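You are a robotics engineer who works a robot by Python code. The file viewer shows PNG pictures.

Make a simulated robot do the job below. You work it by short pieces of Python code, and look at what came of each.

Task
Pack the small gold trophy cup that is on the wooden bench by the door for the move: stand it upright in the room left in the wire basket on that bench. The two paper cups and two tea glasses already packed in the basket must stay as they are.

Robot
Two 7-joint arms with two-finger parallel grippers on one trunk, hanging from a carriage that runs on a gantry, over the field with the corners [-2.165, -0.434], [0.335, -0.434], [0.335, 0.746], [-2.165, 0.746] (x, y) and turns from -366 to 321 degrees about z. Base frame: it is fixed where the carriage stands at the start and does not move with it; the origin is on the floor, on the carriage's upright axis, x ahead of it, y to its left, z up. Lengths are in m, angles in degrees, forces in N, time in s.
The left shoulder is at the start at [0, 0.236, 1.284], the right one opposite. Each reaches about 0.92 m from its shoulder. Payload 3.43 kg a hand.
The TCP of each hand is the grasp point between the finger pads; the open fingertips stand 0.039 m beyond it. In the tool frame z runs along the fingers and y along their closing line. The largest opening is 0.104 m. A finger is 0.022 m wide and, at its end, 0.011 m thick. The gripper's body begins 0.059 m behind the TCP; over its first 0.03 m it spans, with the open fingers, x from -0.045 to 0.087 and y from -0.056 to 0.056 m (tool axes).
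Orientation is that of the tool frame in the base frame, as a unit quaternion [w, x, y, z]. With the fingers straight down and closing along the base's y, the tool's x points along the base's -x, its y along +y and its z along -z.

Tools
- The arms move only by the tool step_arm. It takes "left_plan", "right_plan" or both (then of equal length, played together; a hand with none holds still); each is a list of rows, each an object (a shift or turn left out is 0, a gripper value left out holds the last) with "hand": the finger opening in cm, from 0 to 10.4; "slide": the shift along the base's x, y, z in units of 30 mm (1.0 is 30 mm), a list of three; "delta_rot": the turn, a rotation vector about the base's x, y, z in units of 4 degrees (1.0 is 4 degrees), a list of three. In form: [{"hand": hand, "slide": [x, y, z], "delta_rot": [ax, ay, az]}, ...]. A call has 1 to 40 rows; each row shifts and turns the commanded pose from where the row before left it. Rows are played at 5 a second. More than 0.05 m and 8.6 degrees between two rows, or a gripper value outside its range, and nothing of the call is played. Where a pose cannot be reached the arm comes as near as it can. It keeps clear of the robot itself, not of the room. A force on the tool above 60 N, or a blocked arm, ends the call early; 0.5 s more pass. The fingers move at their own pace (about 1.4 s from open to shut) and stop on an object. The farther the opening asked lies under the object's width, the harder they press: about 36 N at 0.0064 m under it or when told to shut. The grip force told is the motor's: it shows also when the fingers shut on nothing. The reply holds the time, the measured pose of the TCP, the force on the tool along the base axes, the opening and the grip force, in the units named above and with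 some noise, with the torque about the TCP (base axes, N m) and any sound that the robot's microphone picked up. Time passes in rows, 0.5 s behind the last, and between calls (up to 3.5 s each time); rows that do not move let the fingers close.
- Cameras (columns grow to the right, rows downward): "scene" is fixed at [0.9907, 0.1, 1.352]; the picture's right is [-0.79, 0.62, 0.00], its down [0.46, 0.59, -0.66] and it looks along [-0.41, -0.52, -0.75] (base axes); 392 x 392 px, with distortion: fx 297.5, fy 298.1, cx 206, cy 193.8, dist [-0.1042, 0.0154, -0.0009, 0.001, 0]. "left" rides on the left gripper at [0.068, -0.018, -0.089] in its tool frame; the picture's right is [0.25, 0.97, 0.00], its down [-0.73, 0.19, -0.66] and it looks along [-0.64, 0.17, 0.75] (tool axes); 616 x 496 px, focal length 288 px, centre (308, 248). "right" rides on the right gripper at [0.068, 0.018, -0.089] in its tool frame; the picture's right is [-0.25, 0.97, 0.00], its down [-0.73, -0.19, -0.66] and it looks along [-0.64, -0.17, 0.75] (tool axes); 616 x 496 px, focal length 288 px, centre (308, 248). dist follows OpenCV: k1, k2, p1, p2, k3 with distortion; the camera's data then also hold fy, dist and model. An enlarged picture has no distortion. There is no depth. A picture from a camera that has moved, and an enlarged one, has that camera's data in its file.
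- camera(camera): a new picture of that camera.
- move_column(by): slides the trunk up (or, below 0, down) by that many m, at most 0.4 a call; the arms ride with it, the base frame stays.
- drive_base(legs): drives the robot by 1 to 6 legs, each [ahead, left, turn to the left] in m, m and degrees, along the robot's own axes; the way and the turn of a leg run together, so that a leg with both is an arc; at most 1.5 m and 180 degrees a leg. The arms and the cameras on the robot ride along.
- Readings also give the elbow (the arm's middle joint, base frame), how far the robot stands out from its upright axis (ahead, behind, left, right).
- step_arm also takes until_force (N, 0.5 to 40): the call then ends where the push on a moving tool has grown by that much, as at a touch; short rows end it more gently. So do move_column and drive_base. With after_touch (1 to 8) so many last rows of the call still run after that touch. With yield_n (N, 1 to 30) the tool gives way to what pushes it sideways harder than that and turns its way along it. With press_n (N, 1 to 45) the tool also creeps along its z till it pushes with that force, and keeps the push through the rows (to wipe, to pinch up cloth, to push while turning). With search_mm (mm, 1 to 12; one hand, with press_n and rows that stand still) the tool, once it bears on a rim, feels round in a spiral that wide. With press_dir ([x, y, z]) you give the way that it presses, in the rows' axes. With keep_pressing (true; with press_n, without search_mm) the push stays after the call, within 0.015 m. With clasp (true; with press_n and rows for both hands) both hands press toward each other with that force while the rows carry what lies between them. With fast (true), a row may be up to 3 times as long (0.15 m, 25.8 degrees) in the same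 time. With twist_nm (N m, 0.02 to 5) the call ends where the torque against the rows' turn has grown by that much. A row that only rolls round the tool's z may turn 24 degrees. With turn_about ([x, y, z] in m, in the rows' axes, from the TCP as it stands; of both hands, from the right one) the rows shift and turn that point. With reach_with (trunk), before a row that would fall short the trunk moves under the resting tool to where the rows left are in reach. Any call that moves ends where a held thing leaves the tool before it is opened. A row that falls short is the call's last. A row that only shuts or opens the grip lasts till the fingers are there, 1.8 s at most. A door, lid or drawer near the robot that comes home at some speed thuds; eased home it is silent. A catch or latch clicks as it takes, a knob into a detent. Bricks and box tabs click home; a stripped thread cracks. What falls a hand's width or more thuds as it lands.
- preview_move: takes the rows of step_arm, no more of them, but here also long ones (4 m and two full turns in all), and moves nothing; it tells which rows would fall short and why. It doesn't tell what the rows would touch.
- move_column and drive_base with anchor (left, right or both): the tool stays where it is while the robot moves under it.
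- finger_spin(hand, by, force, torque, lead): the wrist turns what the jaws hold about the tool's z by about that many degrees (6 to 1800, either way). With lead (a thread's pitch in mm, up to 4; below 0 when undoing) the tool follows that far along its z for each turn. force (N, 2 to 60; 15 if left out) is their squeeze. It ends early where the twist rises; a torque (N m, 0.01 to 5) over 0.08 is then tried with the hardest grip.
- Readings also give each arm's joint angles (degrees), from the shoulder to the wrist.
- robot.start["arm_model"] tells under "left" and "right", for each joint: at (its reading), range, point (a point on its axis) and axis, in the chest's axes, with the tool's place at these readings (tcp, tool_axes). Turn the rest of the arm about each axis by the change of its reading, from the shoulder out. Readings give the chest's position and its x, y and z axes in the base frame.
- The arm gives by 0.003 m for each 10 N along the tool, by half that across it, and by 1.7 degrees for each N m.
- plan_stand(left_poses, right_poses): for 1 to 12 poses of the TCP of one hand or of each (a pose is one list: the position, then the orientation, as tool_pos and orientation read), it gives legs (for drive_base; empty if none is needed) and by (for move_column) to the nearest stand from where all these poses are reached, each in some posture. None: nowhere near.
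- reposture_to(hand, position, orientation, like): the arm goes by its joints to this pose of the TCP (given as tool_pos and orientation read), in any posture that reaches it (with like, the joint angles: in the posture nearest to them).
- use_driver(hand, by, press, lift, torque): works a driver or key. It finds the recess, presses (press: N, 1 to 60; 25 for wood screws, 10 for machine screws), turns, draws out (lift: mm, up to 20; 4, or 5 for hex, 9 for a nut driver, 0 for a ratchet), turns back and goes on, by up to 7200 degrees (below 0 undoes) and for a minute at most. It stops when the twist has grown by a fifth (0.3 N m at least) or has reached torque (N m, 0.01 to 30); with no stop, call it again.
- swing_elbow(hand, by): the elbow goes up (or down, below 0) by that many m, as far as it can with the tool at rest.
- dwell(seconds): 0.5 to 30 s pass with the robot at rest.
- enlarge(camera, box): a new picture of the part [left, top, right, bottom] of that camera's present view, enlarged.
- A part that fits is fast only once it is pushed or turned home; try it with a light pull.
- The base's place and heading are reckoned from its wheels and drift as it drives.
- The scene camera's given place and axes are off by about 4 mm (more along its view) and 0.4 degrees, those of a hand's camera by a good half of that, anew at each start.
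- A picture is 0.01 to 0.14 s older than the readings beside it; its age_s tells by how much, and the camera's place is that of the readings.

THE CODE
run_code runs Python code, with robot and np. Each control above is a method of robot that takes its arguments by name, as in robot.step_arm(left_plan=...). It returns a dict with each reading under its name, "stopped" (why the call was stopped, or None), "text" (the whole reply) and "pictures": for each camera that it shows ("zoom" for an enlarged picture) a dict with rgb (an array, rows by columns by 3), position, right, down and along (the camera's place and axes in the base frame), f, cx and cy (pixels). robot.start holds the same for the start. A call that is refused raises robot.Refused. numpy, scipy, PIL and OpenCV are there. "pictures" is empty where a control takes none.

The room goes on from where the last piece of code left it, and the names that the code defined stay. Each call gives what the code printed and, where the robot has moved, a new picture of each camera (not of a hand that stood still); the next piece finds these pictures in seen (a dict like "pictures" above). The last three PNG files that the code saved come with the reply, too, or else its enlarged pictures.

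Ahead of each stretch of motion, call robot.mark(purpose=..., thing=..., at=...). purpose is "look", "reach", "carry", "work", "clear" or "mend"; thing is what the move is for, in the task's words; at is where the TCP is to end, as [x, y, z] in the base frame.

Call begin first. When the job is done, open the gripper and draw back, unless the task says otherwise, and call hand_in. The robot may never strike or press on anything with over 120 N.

Request:
begin()

```text
The code runs in /workdir/runs/start0.
time: 0.0
left_tool_pos: [0.3261, -0.048, 0.6925]
left_orientation: [0.0, 0.0, 1.0, 0.0]
left_ft_force: [1.0, 0.0, 0.0]
left_moment: [0.0, 0.02, 0.02]
left_width: 0.1039
left_finger_force: 0.1
left_joint angles: [-41.1, -3.3, 14.8, 74.2, 32.4, -103.6, 73.5]
left_elbow: [0.0448, 0.1975, 0.9728]
right_tool_pos: [0.3078, -0.3624, 0.6692]
right_orientation: [0.0, 0.0, 1.0, 0.001]
right_ft_force: [-0.5, -0.5, -0.7]
right_moment: [0.0, -0.02, 0.01]
right_width: 0.104
right_finger_force: 0.0
right_joint angles: [22.3, -26.4, 26.8, 81.0, 29.8, -97.7, 7.5]
right_elbow: [-0.0289, -0.2235, 0.9777]
trunk travel left (down, up): [-0.298, 0.342]
robot x, y, heading: [-0.0007, -0.0024, -0.1]
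stands out: [0.384, 0.151, 0.336, 0.428]
chest position: [0.0001, -0.0012, 1.284]
chest axes: [[1.0, 0.0, 0.0], [0.0, 1.0, 0.0], [0.0, 0.0, 1.0]]
at 0 s; pictures: scene, right, left
```

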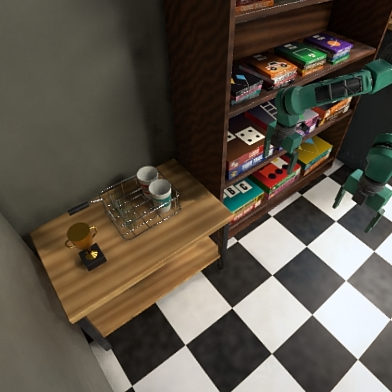

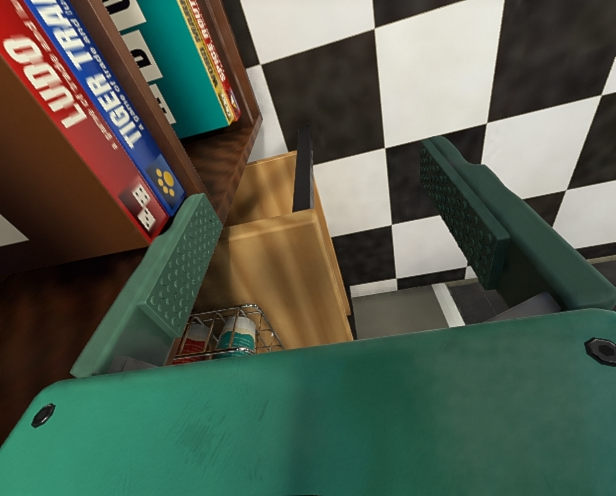

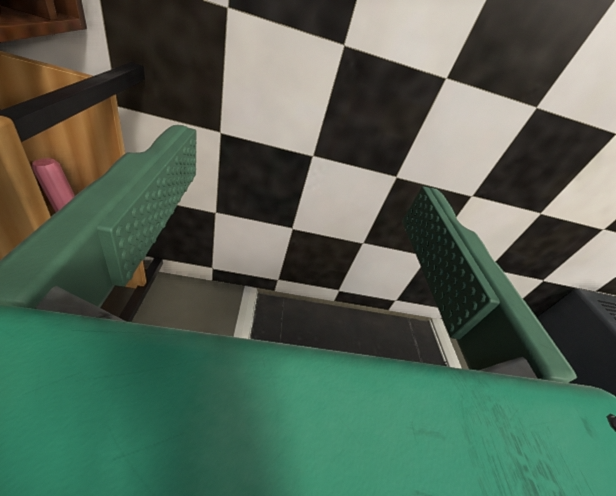

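```python
from PIL import Image
print(robot.start.keys())
print(robot.start['arm_model'])
for k,v in robot.start['pictures'].items():
    print(k,{a:(b if a!='rgb' else b.shape) for a,b in v.items()})
r=robot.enlarge(camera='scene',box=[20,130,240,350])
print(r['text'])
Z0=r['pictures']['zoom']
print({a:(b if a!='rgb' else b.shape) for a,b in Z0.items()})
r=robot.enlarge(camera='scene',box=[95,155,190,250])
Z1=r['pictures']['zoom']
r=robot.enlarge(camera='scene',box=[52,212,118,278])
Z2=r['pictures']['zoom']
```

```text
dict_keys(['stopped', 'text', 'time', 'left_tool_pos', 'left_orientation', 'left_ft_force', 'left_moment', 'left_width', 'left_finger_force', 'left_joint angles', 'left_elbow', 'right_tool_pos', 'right_orientation', 'right_ft_force', 'right_moment', 'right_width', 'right_finger_force', 'right_joint angles', 'right_elbow', 'trunk travel left (down, up)', 'robot x, y, heading', 'stands out', 'chest position', 'chest axes', 'pictures', 'arm_model'])
{'left': {'at': [-41.09, -3.26, 14.81, 74.22, 32.44, -103.61, 73.54], 'range': [[-107.0, 107.0], [-66.0, 124.0], [-26.0, 95.0], [2.0, 147.0], [-164.0, 164.0], [-164.0, 164.0], [-172.0, 172.0]], 'point': [[0.0, 0.2359, 0.1028], [0.0, 0.2359, 0.0], [-0.0069, 0.2419, -0.1614], [0.0452, 0.1965, -0.3123], [0.1337, 0.1193, -0.3586], [0.3262, -0.0485, -0.3775], [0.3262, -0.0485, -0.4475]], 'axis': [[0.0, 0.0, 1.0], [-0.6573, -0.7537, 0.0], [-0.6573, -0.7537, 0.0], [-0.6573, -0.7537, 0.0], [-0.7516, 0.6555, 0.0737], [-0.8305, -0.2454, 0.5001], [-0.0001, 0.0, 1.0]], 'slides': [False, False, False, False, False, False, False], 'tcp': [0.3262, -0.0486, -0.592], 'tool_axes': [[-1.0, 0.0, -0.0001], [0.0, 1.0, 0.0], [0.0001, 0.0, -1.0]]}, 'right': {'at': [22.27, -26.39, 26.79, 80.99, 29.76, -97.7, 7.49], 'range': [[-107.0, 107.0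], [-66.0, 124.0], [-26.0, 95.0], [2.0, 147.0], [-164.0, 164.0], [-164.0, 164.0], [-172.0, 172.0]], 'point': [[0.0, -0.2359, 0.1028], [0.0, -0.2359, 0.0], [-0.0665, -0.2087, -0.1448], [-0.0307, -0.2233, -0.3063], [0.0744, -0.2664, -0.3614], [0.3087, -0.3623, -0.3997], [0.3087, -0.3623, -0.4697]], 'axis': [[0.0, 0.0, -1.0], [-0.3789, -0.9254, 0.0], [-0.3789, -0.9254, 0.0], [-0.3789, -0.9254, 0.0], [0.915, -0.3746, -0.1495], [0.1134, -0.8587, -0.4998], [0.0001, -0.0004, -1.0]], 'slides': [False, False, False, False, False, False, False], 'tcp': [0.3087, -0.3624, -0.6142], 'tool_axes': [[-1.0, -0.0004, -0.0001], [-0.0004, 1.0, -0.0004], [0.0001, -0.0004, -1.0]]}}
scene {'position': array([0.9907, 0.1   , 1.352 ]), 'right': array([-0.7868,  0.6172,  0.    ]), 'down': array([ 0.4634,  0.5907, -0.6605]), 'along': array([-0.4077, -0.5197, -0.7508]), 'f': 297.5, 'cx': 206.0, 'cy': 193.8, 'fy': 298.1, 'dist': array([-0.1042,  0.0154, -0.0009,  0.001 ,  0.    ]), 'model': 'radial', 'age_s': 0.086, 'rgb': (392, 392, 3)}
right {'position': array([ 0.2419, -0.3449,  0.7583]), 'right': array([2.543e-01, 9.671e-01, 1.000e-04]), 'down': array([ 0.7289, -0.1917,  0.6573]), 'along': array([ 0.6357, -0.1671, -0.7536]), 'f': 287.8, 'cx': 308.0, 'cy': 248.0, 'age_s': 0.021, 'rgb': (496, 616, 3)}
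left {'position': array([ 0.2591, -0.0661,  0.7827]), 'right': array([-2.525e-01,  9.676e-01,  9.000e-04]), 'down': array([0.7301, 0.1899, 0.6565]), 'along': array([ 0.635 ,  0.1664, -0.7544]), 'f': 287.8, 'cx': 308.0, 'cy': 248.0, 'age_s': 0.048, 'rgb': (496, 616, 3)}
1.66 times; it has an f, cx and cy of its own
{'position': array([0.9907, 0.1   , 1.352 ]), 'right': array([-0.7868,  0.6172,  0.    ]), 'down': array([ 0.4634,  0.5907, -0.6605]), 'along': array([-0.4077, -0.5197, -0.7508]), 'f': 493.9, 'cx': 333.8, 'cy': 111.3, 'age_s': 0.086, 'rgb': (392, 392, 3)}
at 0 s; pictures: 002_zoom.png, 003_zoom.png, 004_zoom.png
```

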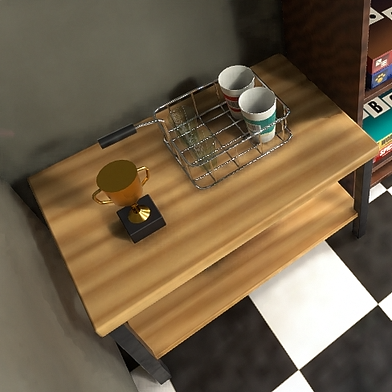

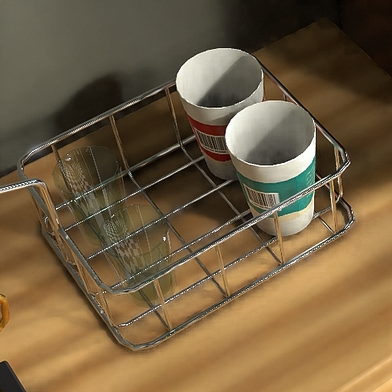

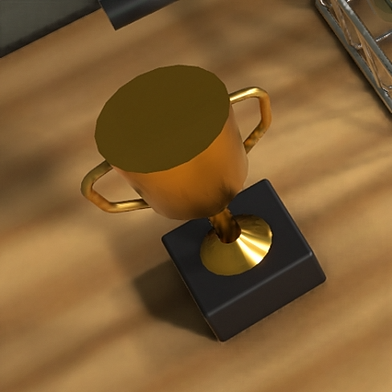

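```python
import cv2
def ray(P,u,v):
    if 'dist' in P:
        K=np.array([[P['f'],0,P['cx']],[0,P['fy'],P['cy']],[0,0,1]])
        x,y=cv2.undistortPoints(np.array([[[u,v]]],float),K,np.array(P['dist']))[0,0]
    else:
        x=(u-P['cx'])/P['f'];y=(v-P['cy'])/P['f']
    d=x*np.array(P['right'])+y*np.array(P['down'])+np.array(P['along'])
    return np.array(P['position']),d/np.linalg.norm(d)
def onz(P,u,v,z):
    o,d=ray(P,u,v);return o+d*(z-o[2])/d[2]
def proj(P,X):
    X=np.atleast_2d(X)-np.array(P['position'])
    c=np.stack([X@np.array(P['right']),X@np.array(P['down']),X@np.array(P['along'])],1)
    if 'dist' in P:
        K=np.array([[P['f'],0,P['cx']],[0,P['fy'],P['cy']],[0,0,1]])
        return cv2.projectPoints(c,np.zeros(3),np.zeros(3),K,np.array(P['dist']))[0][:,0]
    return np.stack([P['cx']+P['f']*c[:,0]/c[:,2],P['cy']+P['f']*c[:,1]/c[:,2]],1)
def tri(obs):
    A=np.zeros((3,3));b=np.zeros(3);R=[]
    for P,u,v in obs:
        o,d=ray(P,u,v);M=np.eye(3)-np.outer(d,d);A+=M;b+=M@o;R.append((o,M))
    X=np.linalg.solve(A,b)
    return X,[float(np.linalg.norm(M@(X-o))) for o,M in R]
def save(P,name,s=2,grid=None):
    im=cv2.resize(P['rgb'],None,fx=s,fy=s,interpolation=cv2.INTER_CUBIC)
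    Image.fromarray(im).save(name)
S0=robot.start['pictures']
ZR=robot.enlarge(camera='right',box=[150,150,400,380])['pictures']['zoom']
print(ZR['rgb'].shape)
ZS=robot.enlarge(camera='scene',box=[140,150,260,290])['pictures']['zoom']
print(ZS['rgb'].shape)
save(ZR,'a.png',2);save(ZS,'b.png',2.5);save(Z1,'c.png',2.5)
```

```text
(496, 616, 3)
(392, 392, 3)
at 0 s; pictures: a.png, b.png, c.png
```

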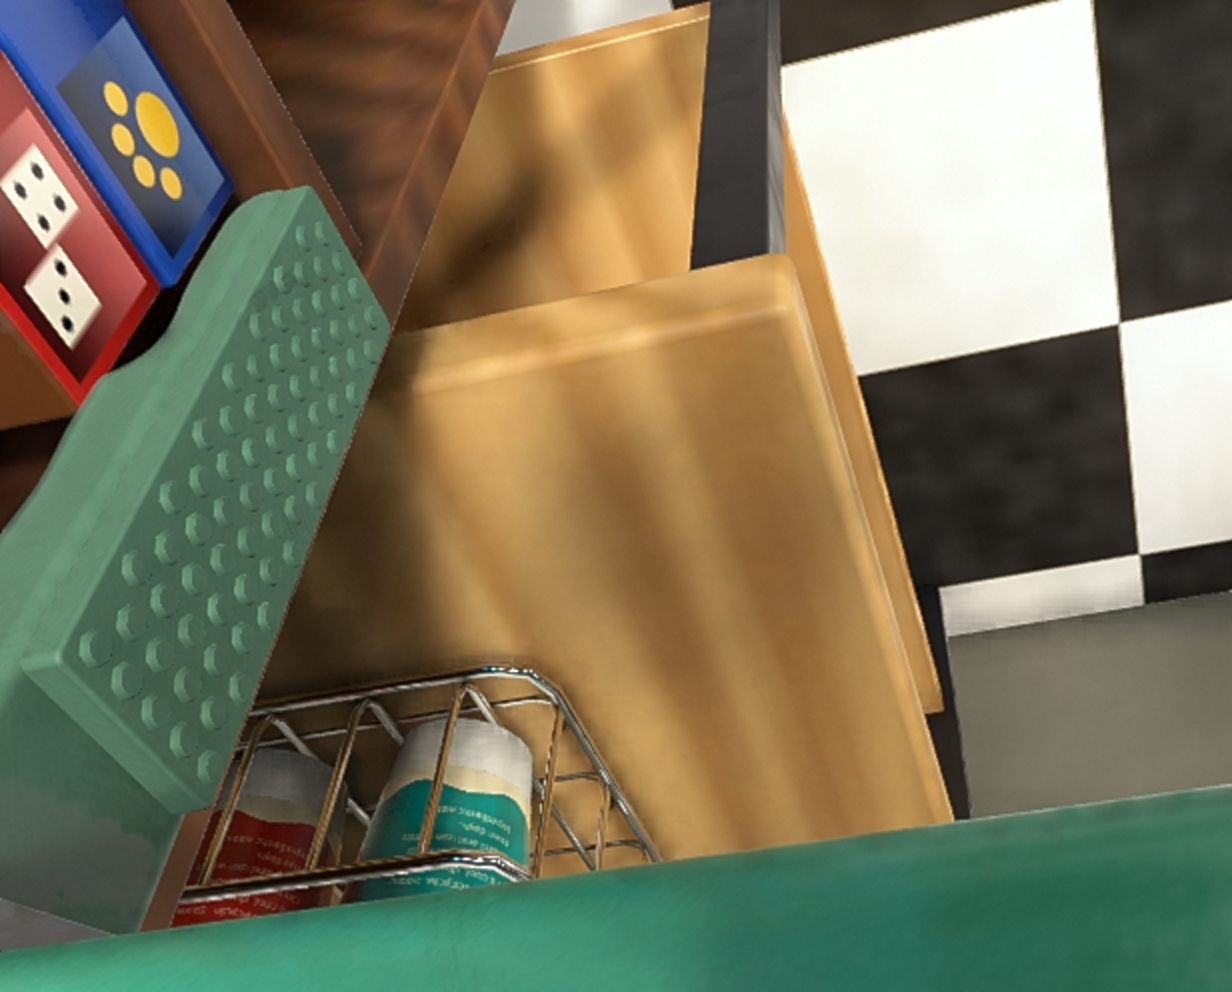

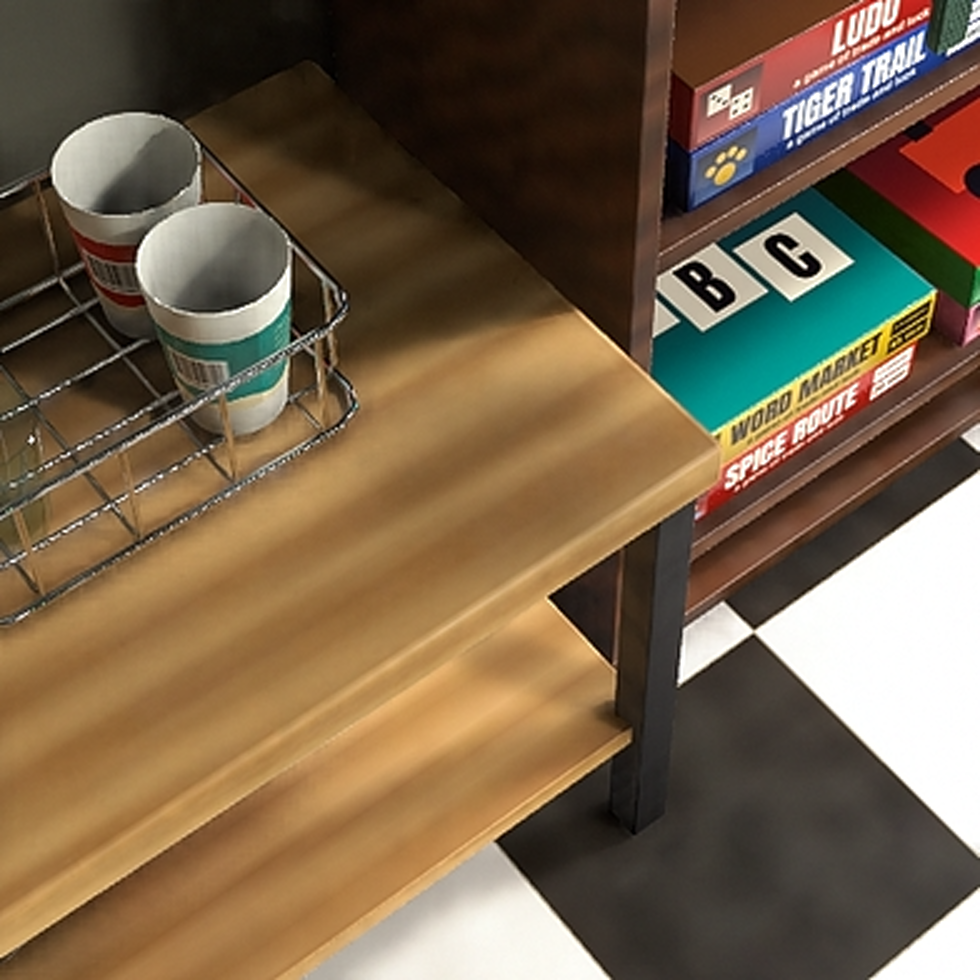

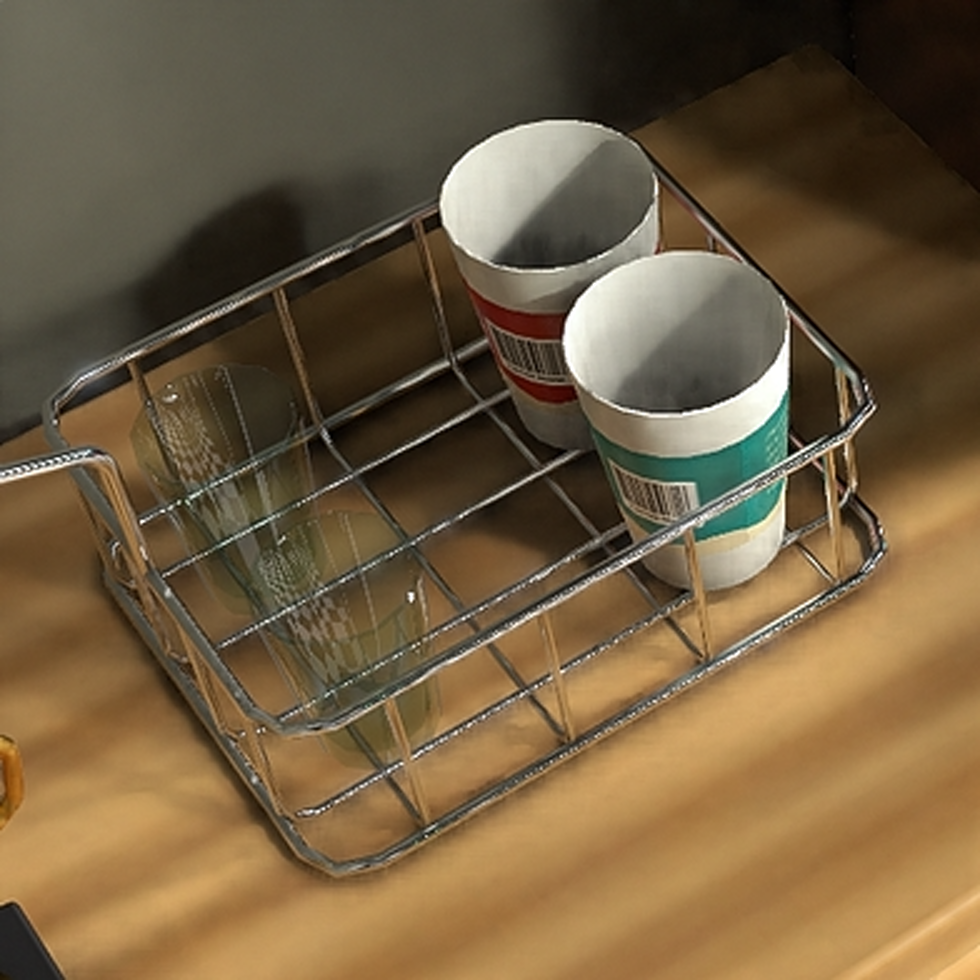

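```python
print('corner',tri([(ZR,790/2,305/2),(ZS,716/2.5,446/2.5)]))
print('basket low corner',tri([(ZR,530/2,675/2),(ZS,353/2.5,412/2.5)]))
print('basket top corner',tri([(ZR,505/2,866/2),(ZS,343/2.5,305/2.5)]))
print('leg',onz(ZS,635/2.5,833/2.5,0))
for z in (0.45,0.46,0.47,0.48):
    print(z)
    for n,(u,v) in dict(a=(28,178),b=(98,330),c=(377,146),d=(279,54)).items(): print(n,onz(Z0,u,v,z).round(3))
save(Z2,'a.png',2.5)
save(Z0,'b.png',2.5)
save(S0['scene'],'c.png',2.5)
```

```text
corner (array([ 0.47325885, -0.39371823,  0.4277915 ]), [0.001618785201391629, 0.0016187852013915898])
basket low corner (array([ 0.62246473, -0.53921709,  0.435341  ]), [0.004870650127678847, 0.004870650127678901])
basket top corner (array([ 0.62085736, -0.53771853,  0.52420659]), [0.0019463665231309092, 0.0019463665231307242])
leg [ 0.50937101 -0.39495569  0.        ]
0.45
a [ 1.143 -0.783  0.45 ]
b [ 1.14  -0.378  0.45 ]
c [ 0.488 -0.38   0.45 ]
d [ 0.49  -0.779  0.45 ]
0.46
a [ 1.142 -0.773  0.46 ]
b [ 1.139 -0.373  0.46 ]
c [ 0.494 -0.375  0.46 ]
d [ 0.496 -0.769  0.46 ]
0.47
a [ 1.14  -0.763  0.47 ]
b [ 1.137 -0.367  0.47 ]
c [ 0.5   -0.369  0.47 ]
d [ 0.501 -0.759  0.47 ]
0.48
a [ 1.138 -0.753  0.48 ]
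b [ 1.135 -0.362  0.48 ]
c [ 0.505 -0.364  0.48 ]
d [ 0.507 -0.749  0.48 ]
at 0 s; pictures: a.png, b.png, c.png
```

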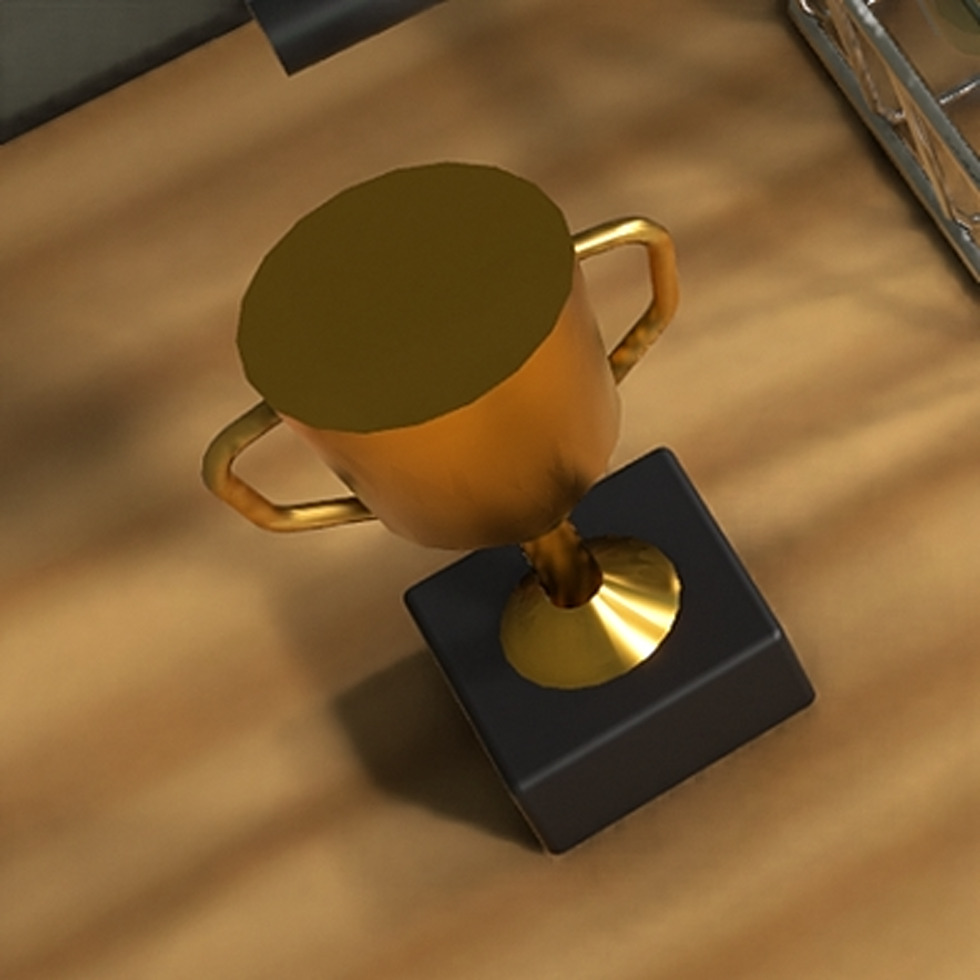

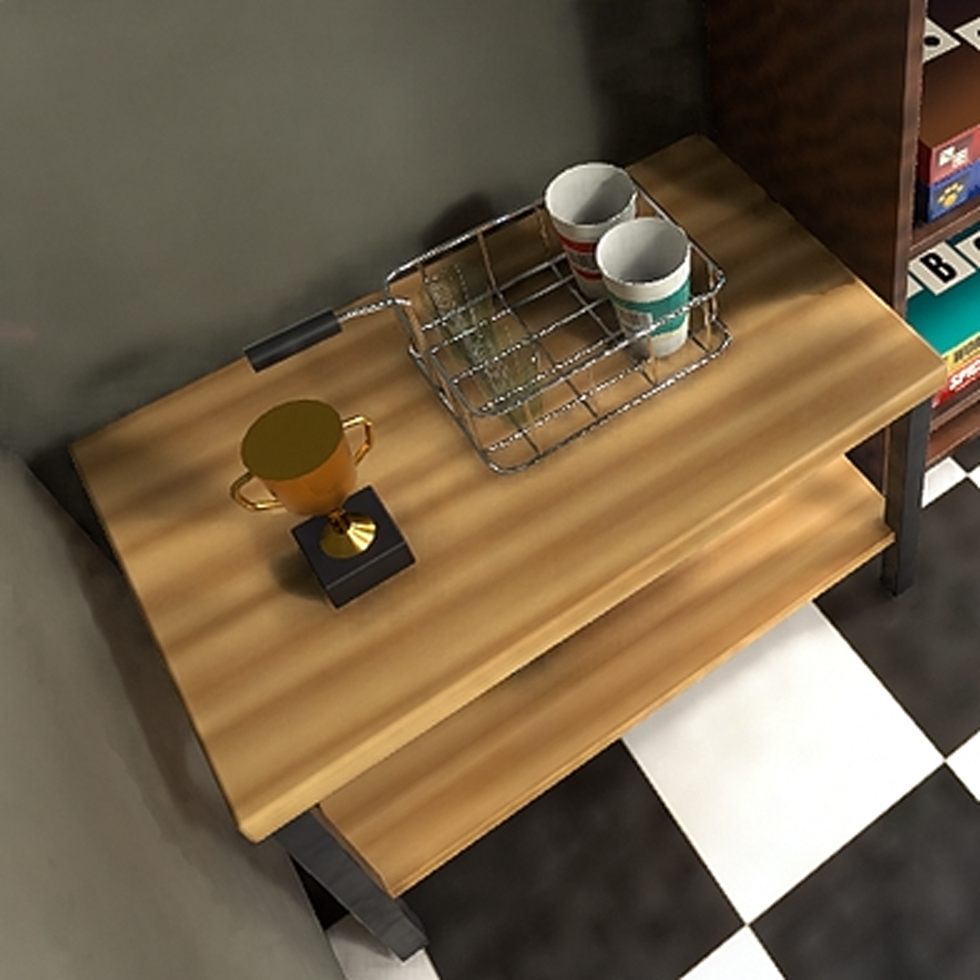

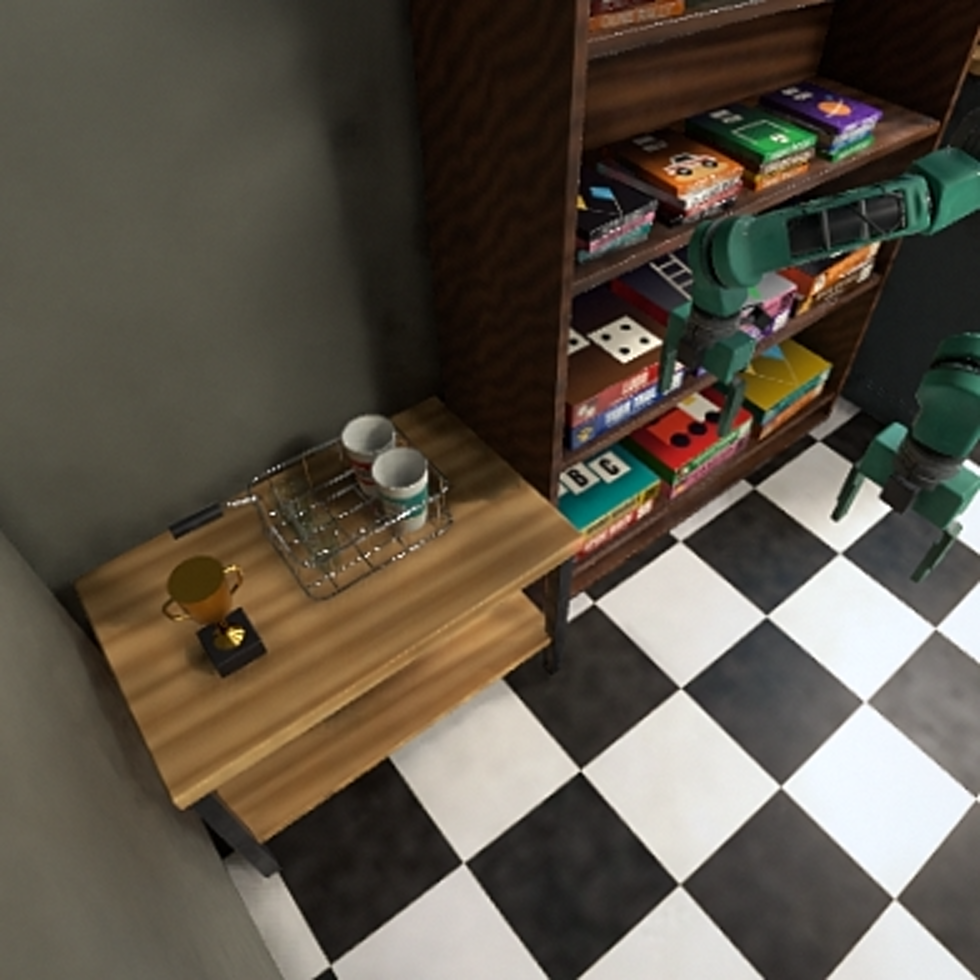

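```python
zb=0.43
def P2(u,v,z):return onz(Z2,u/2.5,v/2.5,z).round(4)
def P1(u,v,z):return onz(Z1,u/2.5,v/2.5,z).round(4)
print('base bottom',P2(555,855,zb),P2(816,699,zb))
for h in (0.02,0.025,0.03):
    print(h,[P2(u,v,zb+h) for u,v in [(520,790),(781,633),(666,445),(403,594)]])
for h in (0.12,0.13,0.14,0.15,0.16):
    pts=np.array([P2(u,v,zb+h) for u,v in [(445,162),(527,180),(567,220),(575,265),(547,335),(470,405),(360,432),(280,415),(238,340),(258,270),(322,205),(400,168)]])
    A=np.c_[2*pts[:,:2],np.ones(len(pts))];s=np.linalg.lstsq(A,(pts[:,:2]**2).sum(1),rcond=None)[0]
    print(h,s[:2],np.sqrt(s[2]+s[0]**2+s[1]**2), 'handles',P2(203,470,zb+h-0.015),P2(672,235,zb+h-0.015))
print('basket low',[P1(u,v,zb+0.003) for u,v in [(330,885),(893,555),(103,575)]])
for h in (0.08,0.09,0.095,0.10):
    print('top',h,[P1(u,v,zb+h) for u,v in [(285,748),(885,408),(35,400)]])
print('bookcase',onz(ZS,688/2.5,620/2.5,0),onz(S0['scene'],832/2.5,418/2.5,0))
print('bookcase R',onz(S0['right'],261,123,0))
print('wall x',onz(S0['right'],354,297,0),onz(S0['right'],430,285,0),onz(S0['scene'],100,392,0),onz(Z0,325/2.5,935/2.5,0))
```

```text
base bottom [ 1.0239 -0.5068  0.43  ] [ 0.9553 -0.5065  0.43  ]
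0.02 [array([ 1.0229, -0.5149,  0.45  ]), array([ 0.9549, -0.5155,  0.45  ]), array([ 0.9545, -0.5839,  0.45  ]), array([ 1.0244, -0.5838,  0.45  ])]
0.025 [array([ 1.0228, -0.5115,  0.455 ]), array([ 0.9551, -0.5121,  0.455 ]), array([ 0.9547, -0.5801,  0.455 ]), array([ 1.0242, -0.5801,  0.455 ])]
0.03 [array([ 1.0226, -0.5081,  0.46  ]), array([ 0.9553, -0.5087,  0.46  ]), array([ 0.9549, -0.5763,  0.46  ]), array([ 1.024 , -0.5763,  0.46  ])]
0.12 [ 0.98893608 -0.58421632] 0.0380207167267782 handles [ 1.045  -0.5793  0.535 ] [ 0.9319 -0.574   0.535 ]
0.13 [ 0.98895447 -0.57570654] 0.03754988138721114 handles [ 1.0444 -0.5709  0.545 ] [ 0.9326 -0.5658  0.545 ]
0.14 [ 0.98899031 -0.56715181] 0.03707092790617962 handles [ 1.0437 -0.5626  0.555 ] [ 0.9334 -0.5575  0.555 ]
0.15 [ 0.98900862 -0.55863694] 0.03659165321095092 handles [ 1.043  -0.5543  0.565 ] [ 0.9341 -0.5493  0.565 ]
0.16 [ 0.9890081  -0.55007162] 0.03611797710272559 handles [ 1.0424 -0.546   0.575 ] [ 0.9348 -0.541   0.575 ]
basket low [array([ 0.8625, -0.5333,  0.433 ]), array([ 0.6179, -0.5324,  0.433 ]), array([ 0.865 , -0.7136,  0.433 ])]
top 0.08 [array([ 0.8594, -0.5383,  0.51  ]), array([ 0.6114, -0.5386,  0.51  ]), array([ 0.8593, -0.7381,  0.51  ])]
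top 0.09 [array([ 0.861 , -0.5307,  0.52  ]), array([ 0.6159, -0.531 ,  0.52  ]), array([ 0.8609, -0.7281,  0.52  ])]
top 0.095 [array([ 0.8618, -0.5269,  0.525 ]), array([ 0.6182, -0.5272,  0.525 ]), array([ 0.8616, -0.7232,  0.525 ])]
top 0.1 [array([ 0.8626, -0.5231,  0.53  ]), array([ 0.6204, -0.5234,  0.53  ]), array([ 0.8624, -0.7182,  0.53  ])]
bookcase [ 0.36240362 -0.50652643  0.        ] [-0.55809218 -0.49751059  0.        ]
bookcase R [ 0.44447421 -0.52133836  0.        ]
wall x [ 1.18782923 -0.39827219  0.        ] [ 1.19078369 -0.09757847  0.        ] [ 1.23595318e+00 -2.71524519e-01 -2.22044605e-16] [ 1.19119498 -0.46453222  0.        ]
at 0 s; pictures: none, as the robot has not moved
```

```python
ZG=robot.enlarge(camera='scene',box=[98,178,152,242])['pictures']['zoom']
ZC=robot.enlarge(camera='scene',box=[126,160,186,220])['pictures']['zoom']
save(ZG,'a.png',2.5);save(ZC,'b.png',2.5)
def circ(pts):
    pts=np.array(pts);A=np.c_[2*pts[:,:2],np.ones(len(pts))];s=np.linalg.lstsq(A,(pts[:,:2]**2).sum(1),rcond=None)[0]
    r=np.sqrt(s[2]+s[0]**2+s[1]**2)
    return s[:2].round(4),round(r,4),np.std(np.linalg.norm(pts[:,:2]-s[:2],axis=1)).round(4)
for z in (0.54,0.55,0.56,0.57):
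    print(z,circ([P1(u,v,z) for u,v in [(440,200),(470,150),(560,120),(630,140),(660,185),(620,245),(530,270),(465,252)]]),circ([P1(u,v,z) for u,v in [(563,340),(600,277),(690,250),(760,275),(790,320),(750,385),(660,415),(590,392)]]))
```

```text
0.54 (array([ 0.6638, -0.6853]), np.float64(0.0413), np.float64(0.0006)) (array([ 0.6639, -0.5948]), np.float64(0.0411), np.float64(0.0006))
0.55 (array([ 0.6678, -0.6757]), np.float64(0.0408), np.float64(0.0005)) (array([ 0.668 , -0.5862]), np.float64(0.0405), np.float64(0.0006))
0.56 (array([ 0.6718, -0.666 ]), np.float64(0.0403), np.float64(0.0005)) (array([ 0.672 , -0.5776]), np.float64(0.0401), np.float64(0.0006))
0.57 (array([ 0.6759, -0.6563]), np.float64(0.0398), np.float64(0.0005)) (array([ 0.676 , -0.5691]), np.float64(0.0395), np.float64(0.0006))
at 0 s; pictures: a.png, b.png
```

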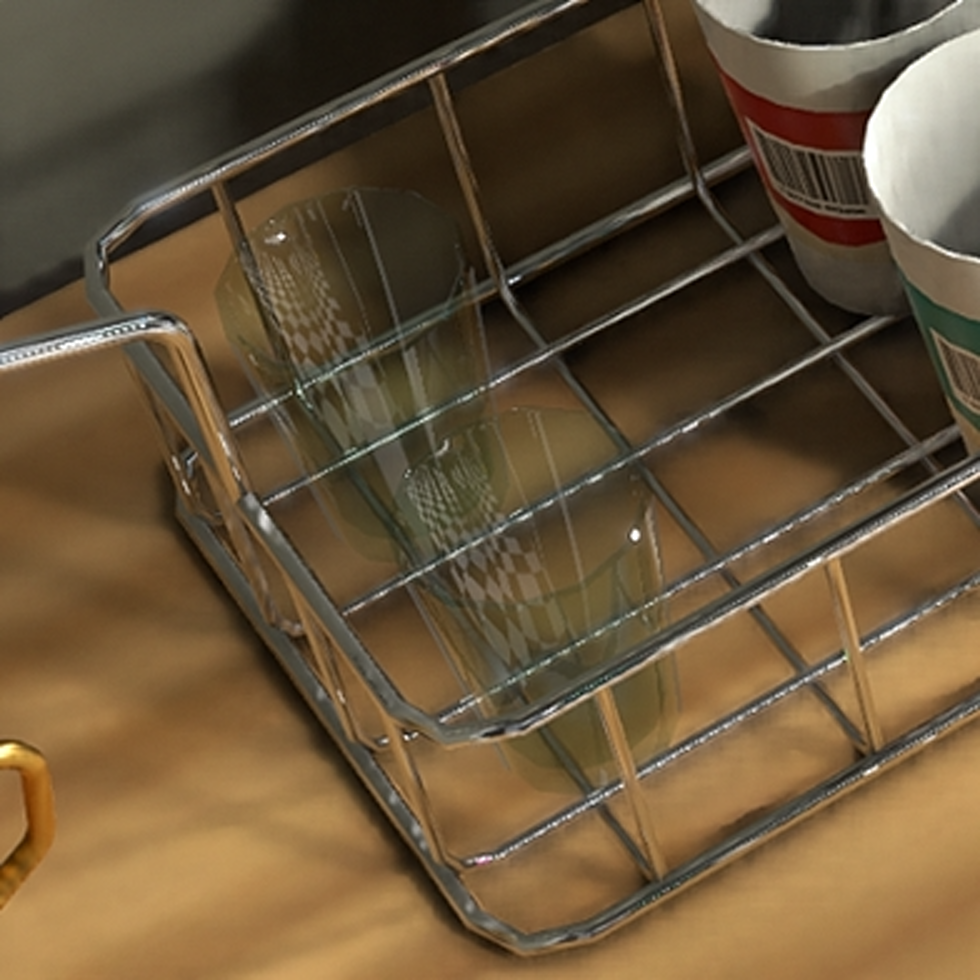

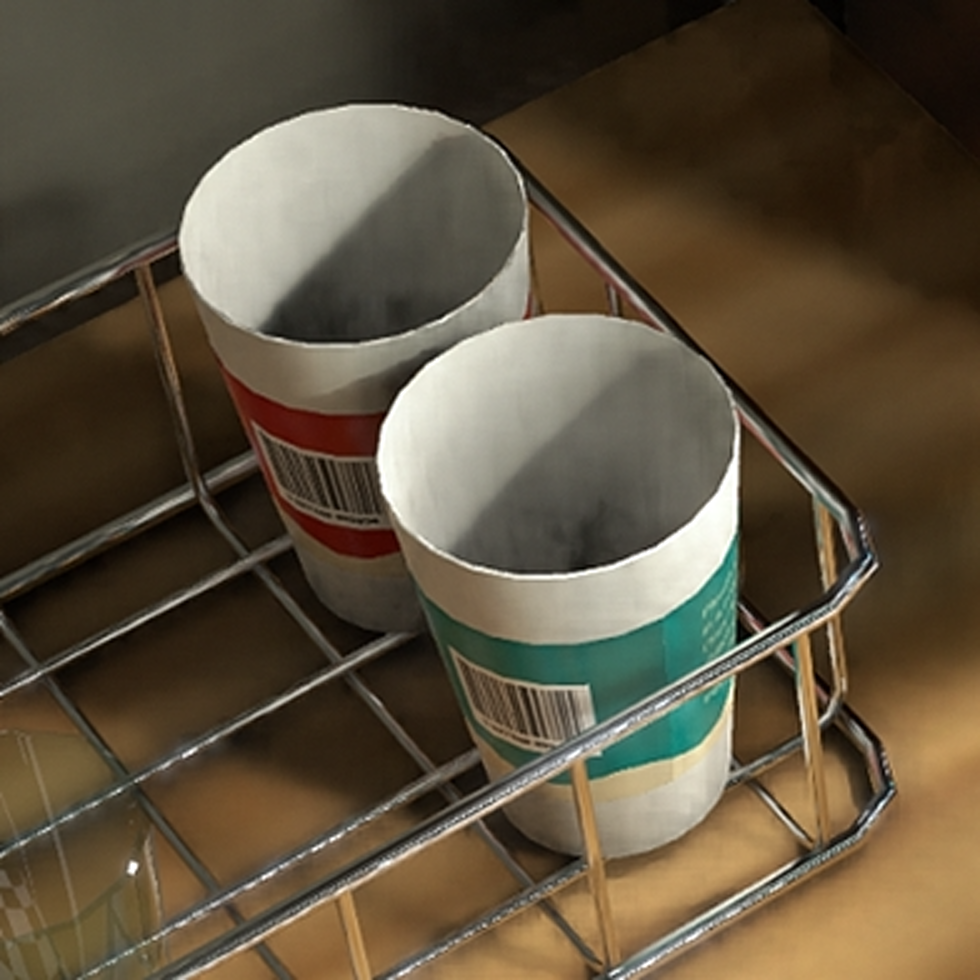

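```python
def PC(u,v,z):return onz(ZC,u/2.5,v/2.5,z).round(4)
def PG(u,v,z):return onz(ZG,u/2.5,v/2.5,z).round(4)
print('green base',circ([PC(u,v,0.44) for u,v in [(505,815),(540,845),(600,858),(660,848),(705,820),(730,775)]]))
for z in (0.51,0.52,0.53):
    print(z,circ([PG(u,v,z) for u,v in [(217,295),(245,235),(330,188),(420,195),(465,245),(440,325),(330,375),(245,352)]]),circ([PG(u,v,z) for u,v in [(395,510),(425,455),(510,407),(600,415),(648,475),(620,555),(520,603),(430,585)]]))
print('glass base',circ([PG(u,v,0.44) for u,v in [(505,760),(550,790),(610,790),(660,762),(680,715)]]))
print('floor wires along x',[PG(u,v,0.438) for u,v in [(470,862),(850,660),(440,722),(715,565),(345,610),(635,455),(265,500),(553,352)]])
print('floor wires along y',[PG(u,v,0.435) for u,v in [(650,870),(865,750),(515,305),(705,200)]])
print('handle',[onz(Z0,u/2.5,v/2.5,0.57).round(3) for u,v in [(250,361),(335,320),(405,300)]])
from scipy.spatial.transform import Rotation as R
def quat(M):
    q=R.from_matrix(M).as_quat();return [float(q[3]),float(q[0]),float(q[1]),float(q[2])]
def mat(q):return R.from_quat([q[1],q[2],q[3],q[0]]).as_matrix()
R0=mat([0,0,1,0])
def Rz(a):return R.from_euler('z',a,degrees=True).as_matrix()
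for y1,y2 in [(0,0),(0,-90),(0,-45),(-20,-110),(0,90)]:
    ps=[[0.989,-0.541,0.60]+quat(Rz(y1)@R0),[0.989,-0.541,0.77]+quat(Rz(y1)@R0),[0.75,-0.625,0.77]+quat(Rz(y2)@R0),[0.75,-0.625,0.60]+quat(Rz(y2)@R0)]
    print(y1,y2,'R',robot.plan_stand(right_poses=ps)['text'])
    print(y1,y2,'L',robot.plan_stand(left_poses=ps)['text'])
```

```text
green base (array([ 0.6701, -0.5806]), np.float64(0.0291), np.float64(0.0002))
0.51 (array([ 0.8116, -0.6852]), np.float64(0.0309), np.float64(0.0004)) (array([ 0.8102, -0.5944]), np.float64(0.03), np.float64(0.0002))
0.52 (array([ 0.8137, -0.6759]), np.float64(0.0305), np.float64(0.0004)) (array([ 0.8123, -0.5862]), np.float64(0.0297), np.float64(0.0002))
0.53 (array([ 0.8159, -0.6666]), np.float64(0.0302), np.float64(0.0004)) (array([ 0.8145, -0.5779]), np.float64(0.0293), np.float64(0.0002))
glass base (array([ 0.8146, -0.5803]), np.float64(0.0221), np.float64(0.0004))
floor wires along x [array([ 0.8575, -0.5629,  0.438 ]), array([ 0.7541, -0.5583,  0.438 ]), array([ 0.8439, -0.6046,  0.438 ]), array([ 0.7659, -0.6054,  0.438 ]), array([ 0.8467, -0.6506,  0.438 ]), array([ 0.7643, -0.6497,  0.438 ]), array([ 0.8468, -0.6956,  0.438 ]), array([ 0.7643, -0.6942,  0.438 ])]
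floor wires along y [array([ 0.8238, -0.5361,  0.435 ]), array([ 0.7646, -0.5344,  0.435 ]), array([ 0.7637, -0.7178,  0.435 ]), array([ 0.7046, -0.7196,  0.435 ])]
handle [array([ 0.987, -0.66 ,  0.57 ]), array([ 0.916, -0.658,  0.57 ]), array([ 0.862, -0.643,  0.57 ])]
0 0 R legs: [[0.3, -0.3, 0.0], [0.0, 0.0, 60.0]]
by: -0.2
0 0 L legs: [[0.3355, -0.225, 0.0], [0.0, 0.0, -90.0]]
by: -0.1
0 -90 R legs: [[0.3, -0.3, 0.0], [0.0, 0.0, 60.0]]
by: -0.2
0 -90 L legs: [[0.3355, -0.225, 0.0], [0.0, 0.0, -90.0]]
by: -0.1
0 -45 R legs: [[0.3, -0.3, 0.0], [0.0, 0.0, 60.0]]
by: -0.2
0 -45 L legs: [[0.3355, -0.225, 0.0], [0.0, 0.0, -90.0]]
by: -0.1
-20 -110 R legs: [[0.3, -0.3, 0.0], [0.0, 0.0, 60.0]]
by: -0.2
-20 -110 L legs: [[0.3355, -0.225, 0.0], [0.0, 0.0, -90.0]]
by: -0.1
0 90 R legs: [[0.3, -0.3, 0.0], [0.0, 0.0, 60.0]]
by: -0.2
0 90 L legs: [[0.3355, -0.225, 0.0], [0.0, 0.0, -90.0]]
by: -0.1
at 0 s; pictures: scene
```

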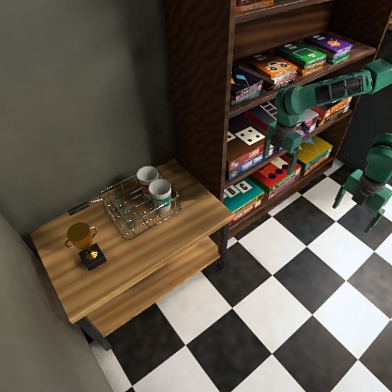

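```python
def hdir(P,u,v):
    o,d=ray(P,u,v);return o[:2],d[:2]/np.linalg.norm(d[:2])
for a,b in [((ZS,676/2.5,5/2.5),(ZR,512/2,5/2)),((ZS,652/2.5,360/2.5),(ZR,395/2,330/2))]:
    o1,d1=hdir(*a);o2,d2=hdir(*b)
    t=np.linalg.solve(np.c_[d1,-d2],o2-o1);print('bookcase edge',o1+t[0]*d1)
# pad extents in tool frame
P=S0['right'];T=np.array(robot.start['right_tool_pos']);M=mat(robot.start['right_orientation'])
for u,v in [(204,196),(223,226),(178,337),(146,303)]:
    o,d=ray(P,u,v);o=M.T@(o-T);d=M.T@d;print((o+d*(-0.052-o[1])/d[1]).round(4))
print('dark thing',onz(S0['left'],575,290,0),onz(S0['left'],535,320,0))
# overlay of the trophy model
def ring(c,r,z,n=48):
    a=np.linspace(0,2*np.pi,n);return np.c_[c[0]+r*np.cos(a),c[1]+r*np.sin(a),np.full(n,z)]
def sq(c,h,z,yaw):
    p=np.array([[h,h,0],[-h,h,0],[-h,-h,0],[h,-h,0],[h,h,0]])@Rz(yaw).T;return p+[c[0],c[1],z]
def overlay(P,curves,name,s=2):
    im=cv2.resize(P['rgb'],None,fx=s,fy=s,interpolation=cv2.INTER_CUBIC).copy()
    for c in curves:
        p=proj(P,c)*s
        cv2.polylines(im,[np.round(p*16).astype(np.int32)],False,(0,255,255),1,cv2.LINE_AA,4)
    Image.fromarray(im).save(name)
c=(0.989,-0.541)
overlay(Z2,[ring(c,0.0357,0.6005),ring(c,0.028,0.535),sq(c,0.0345,0.43,0),sq(c,0.0345,0.462,0),ring(c,0.022,0.462)],'a.png',2.5)
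```

```text
bookcase edge [ 0.42339852 -0.50213377]
bookcase edge [ 0.42392145 -0.5014316 ]
[ 0.0065 -0.052   0.0365]
[-0.0141 -0.052   0.0382]
[-0.0124 -0.052  -0.0315]
[ 0.0071 -0.052  -0.0308]
dark thing [0.86275632 1.23306584 0.        ] [1.0803651  1.23133117 0.        ]
at 0 s; pictures: a.png
```

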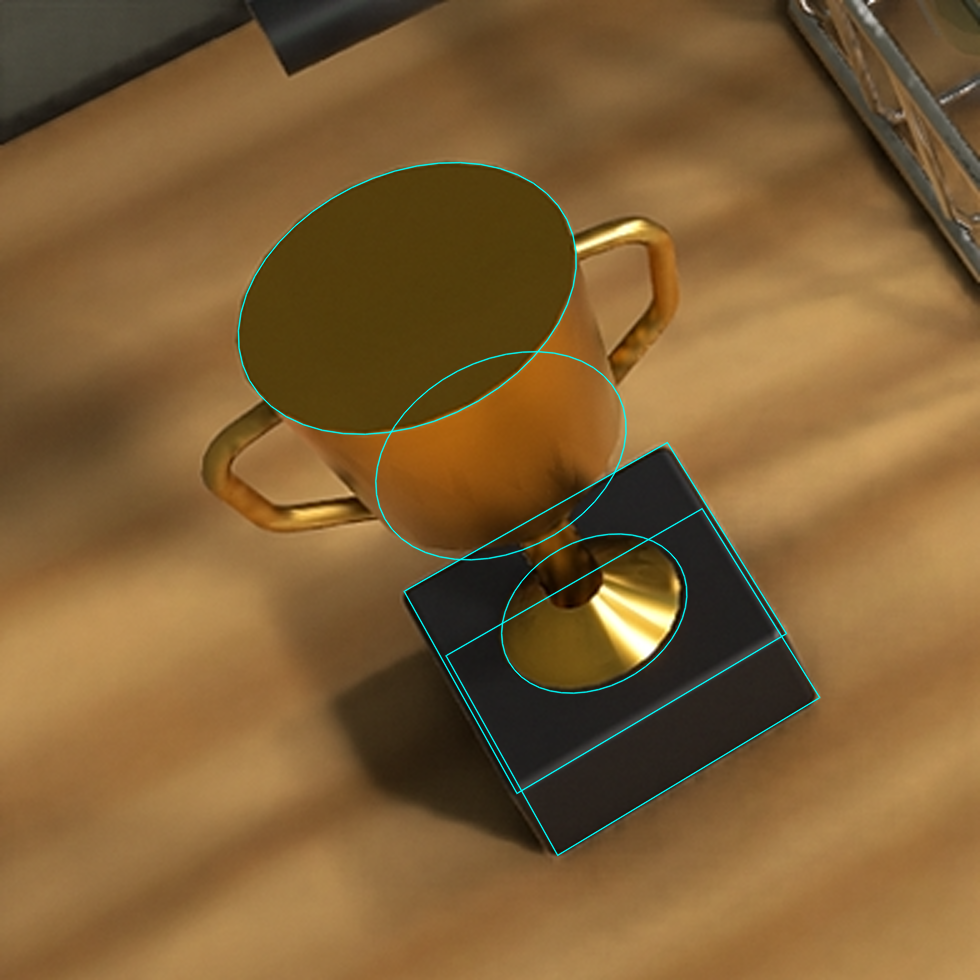

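```python
from scipy.optimize import least_squares
AM=robot.start['arm_model']['right']
def fk(q):
    Rm=np.eye(3);t=np.zeros(3);pts=[]
    for i in range(7):
        p=np.array(AM['point'][i]);a=np.array(AM['axis'][i])
        pts.append(Rm@p+t)
        Ri=R.from_rotvec(a*np.radians(q[i]-AM['at'][i])).as_matrix()
        t=t+Rm@(p-Ri@p);Rm=Rm@Ri
    return Rm@np.array(AM['tcp'])+t,Rm@np.array(AM['tool_axes']).T,np.array(pts)
def ik(p,M,base,hd,cz,q0):
    c=np.array([base[0],base[1],cz]);pl=Rz(-hd)@(np.array(p)-c);Ml=Rz(-hd)@M
    def f(q):
        a,b,_=fk(q);return np.r_[(a-pl)*100,R.from_matrix(b@Ml.T).as_rotvec()*20,(q-q0)*0.001]
    rg=np.array(AM['range']);s=least_squares(f,q0,bounds=(rg[:,0],rg[:,1]))
    return s.x,np.abs(s.fun[:6]).max(),fk(s.x)[2]@Rz(hd).T+c
for base,hd,cz in [((0.32,-0.13),40,1.134),((0.32,-0.13),40,1.084),((0.32,-0.13),35,1.084)]:
    q=np.array(AM['at']);print(base,hd,cz)
    for p,y in [((0.989,-0.541,0.70),0),((0.989,-0.541,0.595),0),((0.989,-0.541,0.77),0),((0.75,-0.626,0.77),-45),((0.75,-0.626,0.6),-45)]:
        q,e,pts=ik(p,Rz(y)@R0,base,hd,cz,q);print(q.round(0),round(e,3),pts[2].round(2),pts[3].round(2))
```

```text
(0.32, -0.13) 40 1.134
[  64.   16.   30.   52.   42. -122.   18.] 0.0 [ 0.51 -0.33  0.98] [ 0.64 -0.39  0.89]
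[  64.   23.   18.   44.   31. -101.    7.] 0.0 [ 0.53 -0.34  0.98] [ 0.65 -0.39  0.89]
[  64.   13.   44.   48.   49. -134.   25.] 0.0 [ 0.51 -0.33  0.98] [ 0.65 -0.39  0.92]
[  89.  -27.   64.   74.   57. -145.   54.] 0.0 [ 0.42 -0.26  0.99] [ 0.51 -0.35  0.88]
[  89.  -20.   44.   67.   36. -110.   32.] 0.0 [ 0.43 -0.27  0.98] [ 0.5  -0.34  0.85]
(0.32, -0.13) 40 1.084
[  64.   15.   38.   52.   48. -131.   24.] 0.0 [ 0.51 -0.33  0.93] [ 0.65 -0.39  0.86]
[  64.   18.   26.   47.   36. -111.   12.] 0.0 [ 0.52 -0.33  0.93] [ 0.64 -0.39  0.84]
[  64.   13.   53.   43.   55. -141.   31.] 0.0 [ 0.5  -0.33  0.93] [ 0.65 -0.39  0.89]
[  89.  -31.   79.   66.   63. -151.   59.] 0.0 [ 0.42 -0.25  0.95] [ 0.51 -0.36  0.87]
[  89.  -27.   57.   64.   39. -117.   35.] 0.0 [ 0.42 -0.26  0.94] [ 0.5  -0.34  0.82]
(0.32, -0.13) 35 1.084
[  57.   18.   36.   50.   47. -130.   25.] 0.0 [ 0.5  -0.34  0.93] [ 0.64 -0.4   0.86]
[  57.   21.   24.   45.   35. -110.   13.] 0.0 [ 0.51 -0.35  0.93] [ 0.64 -0.4   0.85]
[  57.   16.   51.   42.   54. -140.   32.] 0.0 [ 0.5  -0.34  0.93] [ 0.65 -0.4   0.9 ]
[  81.  -31.   79.   66.   63. -151.   62.] 0.0 [ 0.4  -0.26  0.95] [ 0.5  -0.37  0.87]
[  81.  -26.   57.   64.   39. -117.   38.] 0.0 [ 0.41 -0.27  0.94] [ 0.49 -0.35  0.82]
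at 0 s; pictures: none, as the robot has not moved
```

```python
robot.mark(purpose='reach',thing='small gold trophy cup',at=[0.989,-0.541,0.60])
th=np.radians(40)
v=Rz(-20)@np.array([0.32,-0.128,0])/(np.sin(th/2)/(th/2))
r=robot.drive_base(legs=[[float(v[0]),float(v[1]),40]])
print(r['text'])
```

```text
time: 2.6
left_tool_pos: [0.6078, 0.0454, 0.693]
left_orientation: [0.0, -0.341, 0.94, 0.0]
left_ft_force: [0.4, 0.1, 0.8]
left_moment: [0.03, -0.01, -0.05]
left_width: 0.1039
left_finger_force: 0.0
left_joint angles: [-41.1, -3.3, 14.8, 74.2, 32.4, -103.6, 73.5]
left_elbow: [0.2323, 0.052, 0.9712]
right_tool_pos: [0.7962, -0.2077, 0.6703]
right_orientation: [0.0, -0.342, 0.94, 0.0]
right_ft_force: [0.0, -0.2, -0.6]
right_moment: [0.0, 0.02, 0.02]
right_width: 0.104
right_finger_force: 0.0
right_joint angles: [22.3, -26.4, 26.8, 81.0, 29.8, -97.7, 7.5]
right_elbow: [0.4469, -0.3178, 0.9791]
trunk travel left (down, up): [-0.298, 0.342]
robot x, y, heading: [0.3254, -0.1281, 40.1]
stands out: [0.384, 0.151, 0.336, 0.429]
chest position: [0.3264, -0.1262, 1.2831]
chest axes: [[0.7669, 0.6418, 0.0002], [-0.6418, 0.7669, -0.0002], [-0.0002, 0.0, 1.0]]
at 3 s; pictures: scene, right, left
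```

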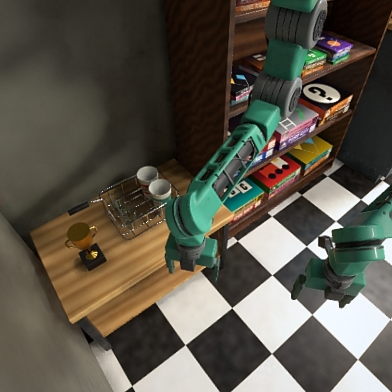

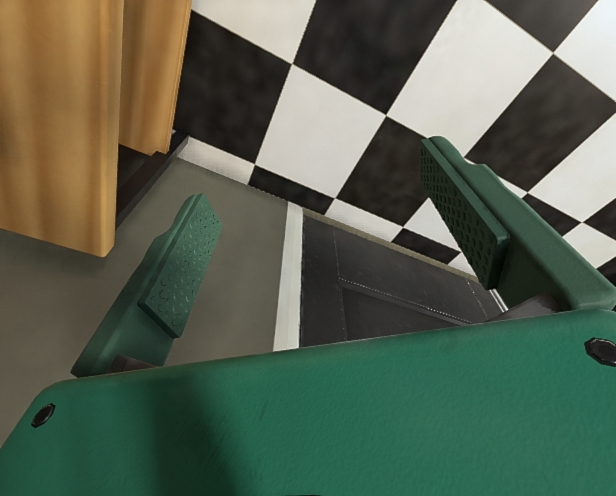

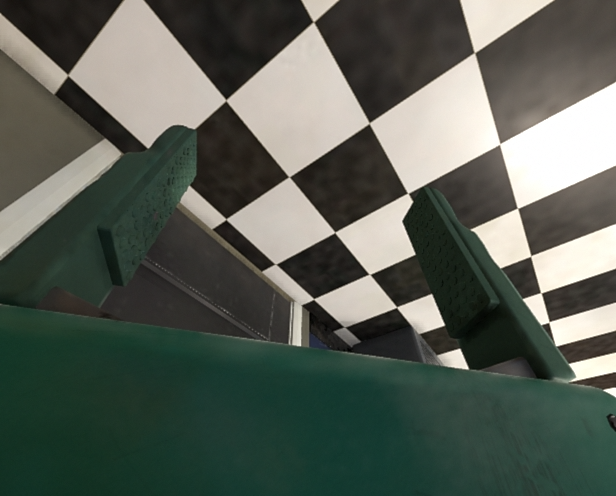

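```python
print('bench corner',tri([(seen['right'],104,256),(Z0,247/2.5,828/2.5)]))
def rows_to(r,p,M,hand=None,step=0.035,ang=6,nmin=3):
    p0=np.array(r['right_tool_pos']);M0=mat(r['right_orientation'])
    d=np.array(p)-p0;w=np.degrees(R.from_matrix(M@M0.T).as_rotvec())
    n=int(max(nmin,np.ceil(1.5*np.linalg.norm(d)/step),np.ceil(1.5*np.linalg.norm(w)/ang)))
    t=np.linspace(0,1,n+1);s=np.diff(3*t**2-2*t**3)
    out=[]
    for k in s:
        row={'slide':(d*k/0.03).tolist(),'delta_rot':(w*k/4).tolist()}
        if hand is not None: row['hand']=hand
        out.append(row)
    return out
def show(r):
    print({k:r[k] for k in r if k.startswith('right') or k in('stopped','time','chest position')})
    for l in r['text'].splitlines():
        if not l.startswith(('left','right','time','trunk','robot x','stands','chest')):print(l)
r=robot.move_column(by=-0.13,anchor='right');show(r)
plan=rows_to(r,[0.989,-0.541,0.672],R0,step=0.045)
print(robot.preview_move(right_plan=plan)['text'])
```

```text
bench corner (array([ 1.14459547, -0.39309674,  0.42568719]), [0.004586066381693457, 0.004586066381693503])
{'stopped': None, 'time': 5.1, 'right_tool_pos': [0.7954, -0.2061, 0.6702], 'right_orientation': [0.0, -0.342, 0.94, 0.0], 'right_ft_force': [-0.5, -0.4, -0.2], 'right_moment': [0.02, -0.02, 0.01], 'right_width': 0.104, 'right_finger_force': 0.0, 'right_joint angles': [22.3, -34.8, 38.3, 95.3, 42.4, -122.6, 20.1], 'right_elbow': [0.4363, -0.3224, 0.8654], 'chest position': [0.3267, -0.1274, 1.156]}
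every row is in reach
at 5 s; pictures: scene, left
```

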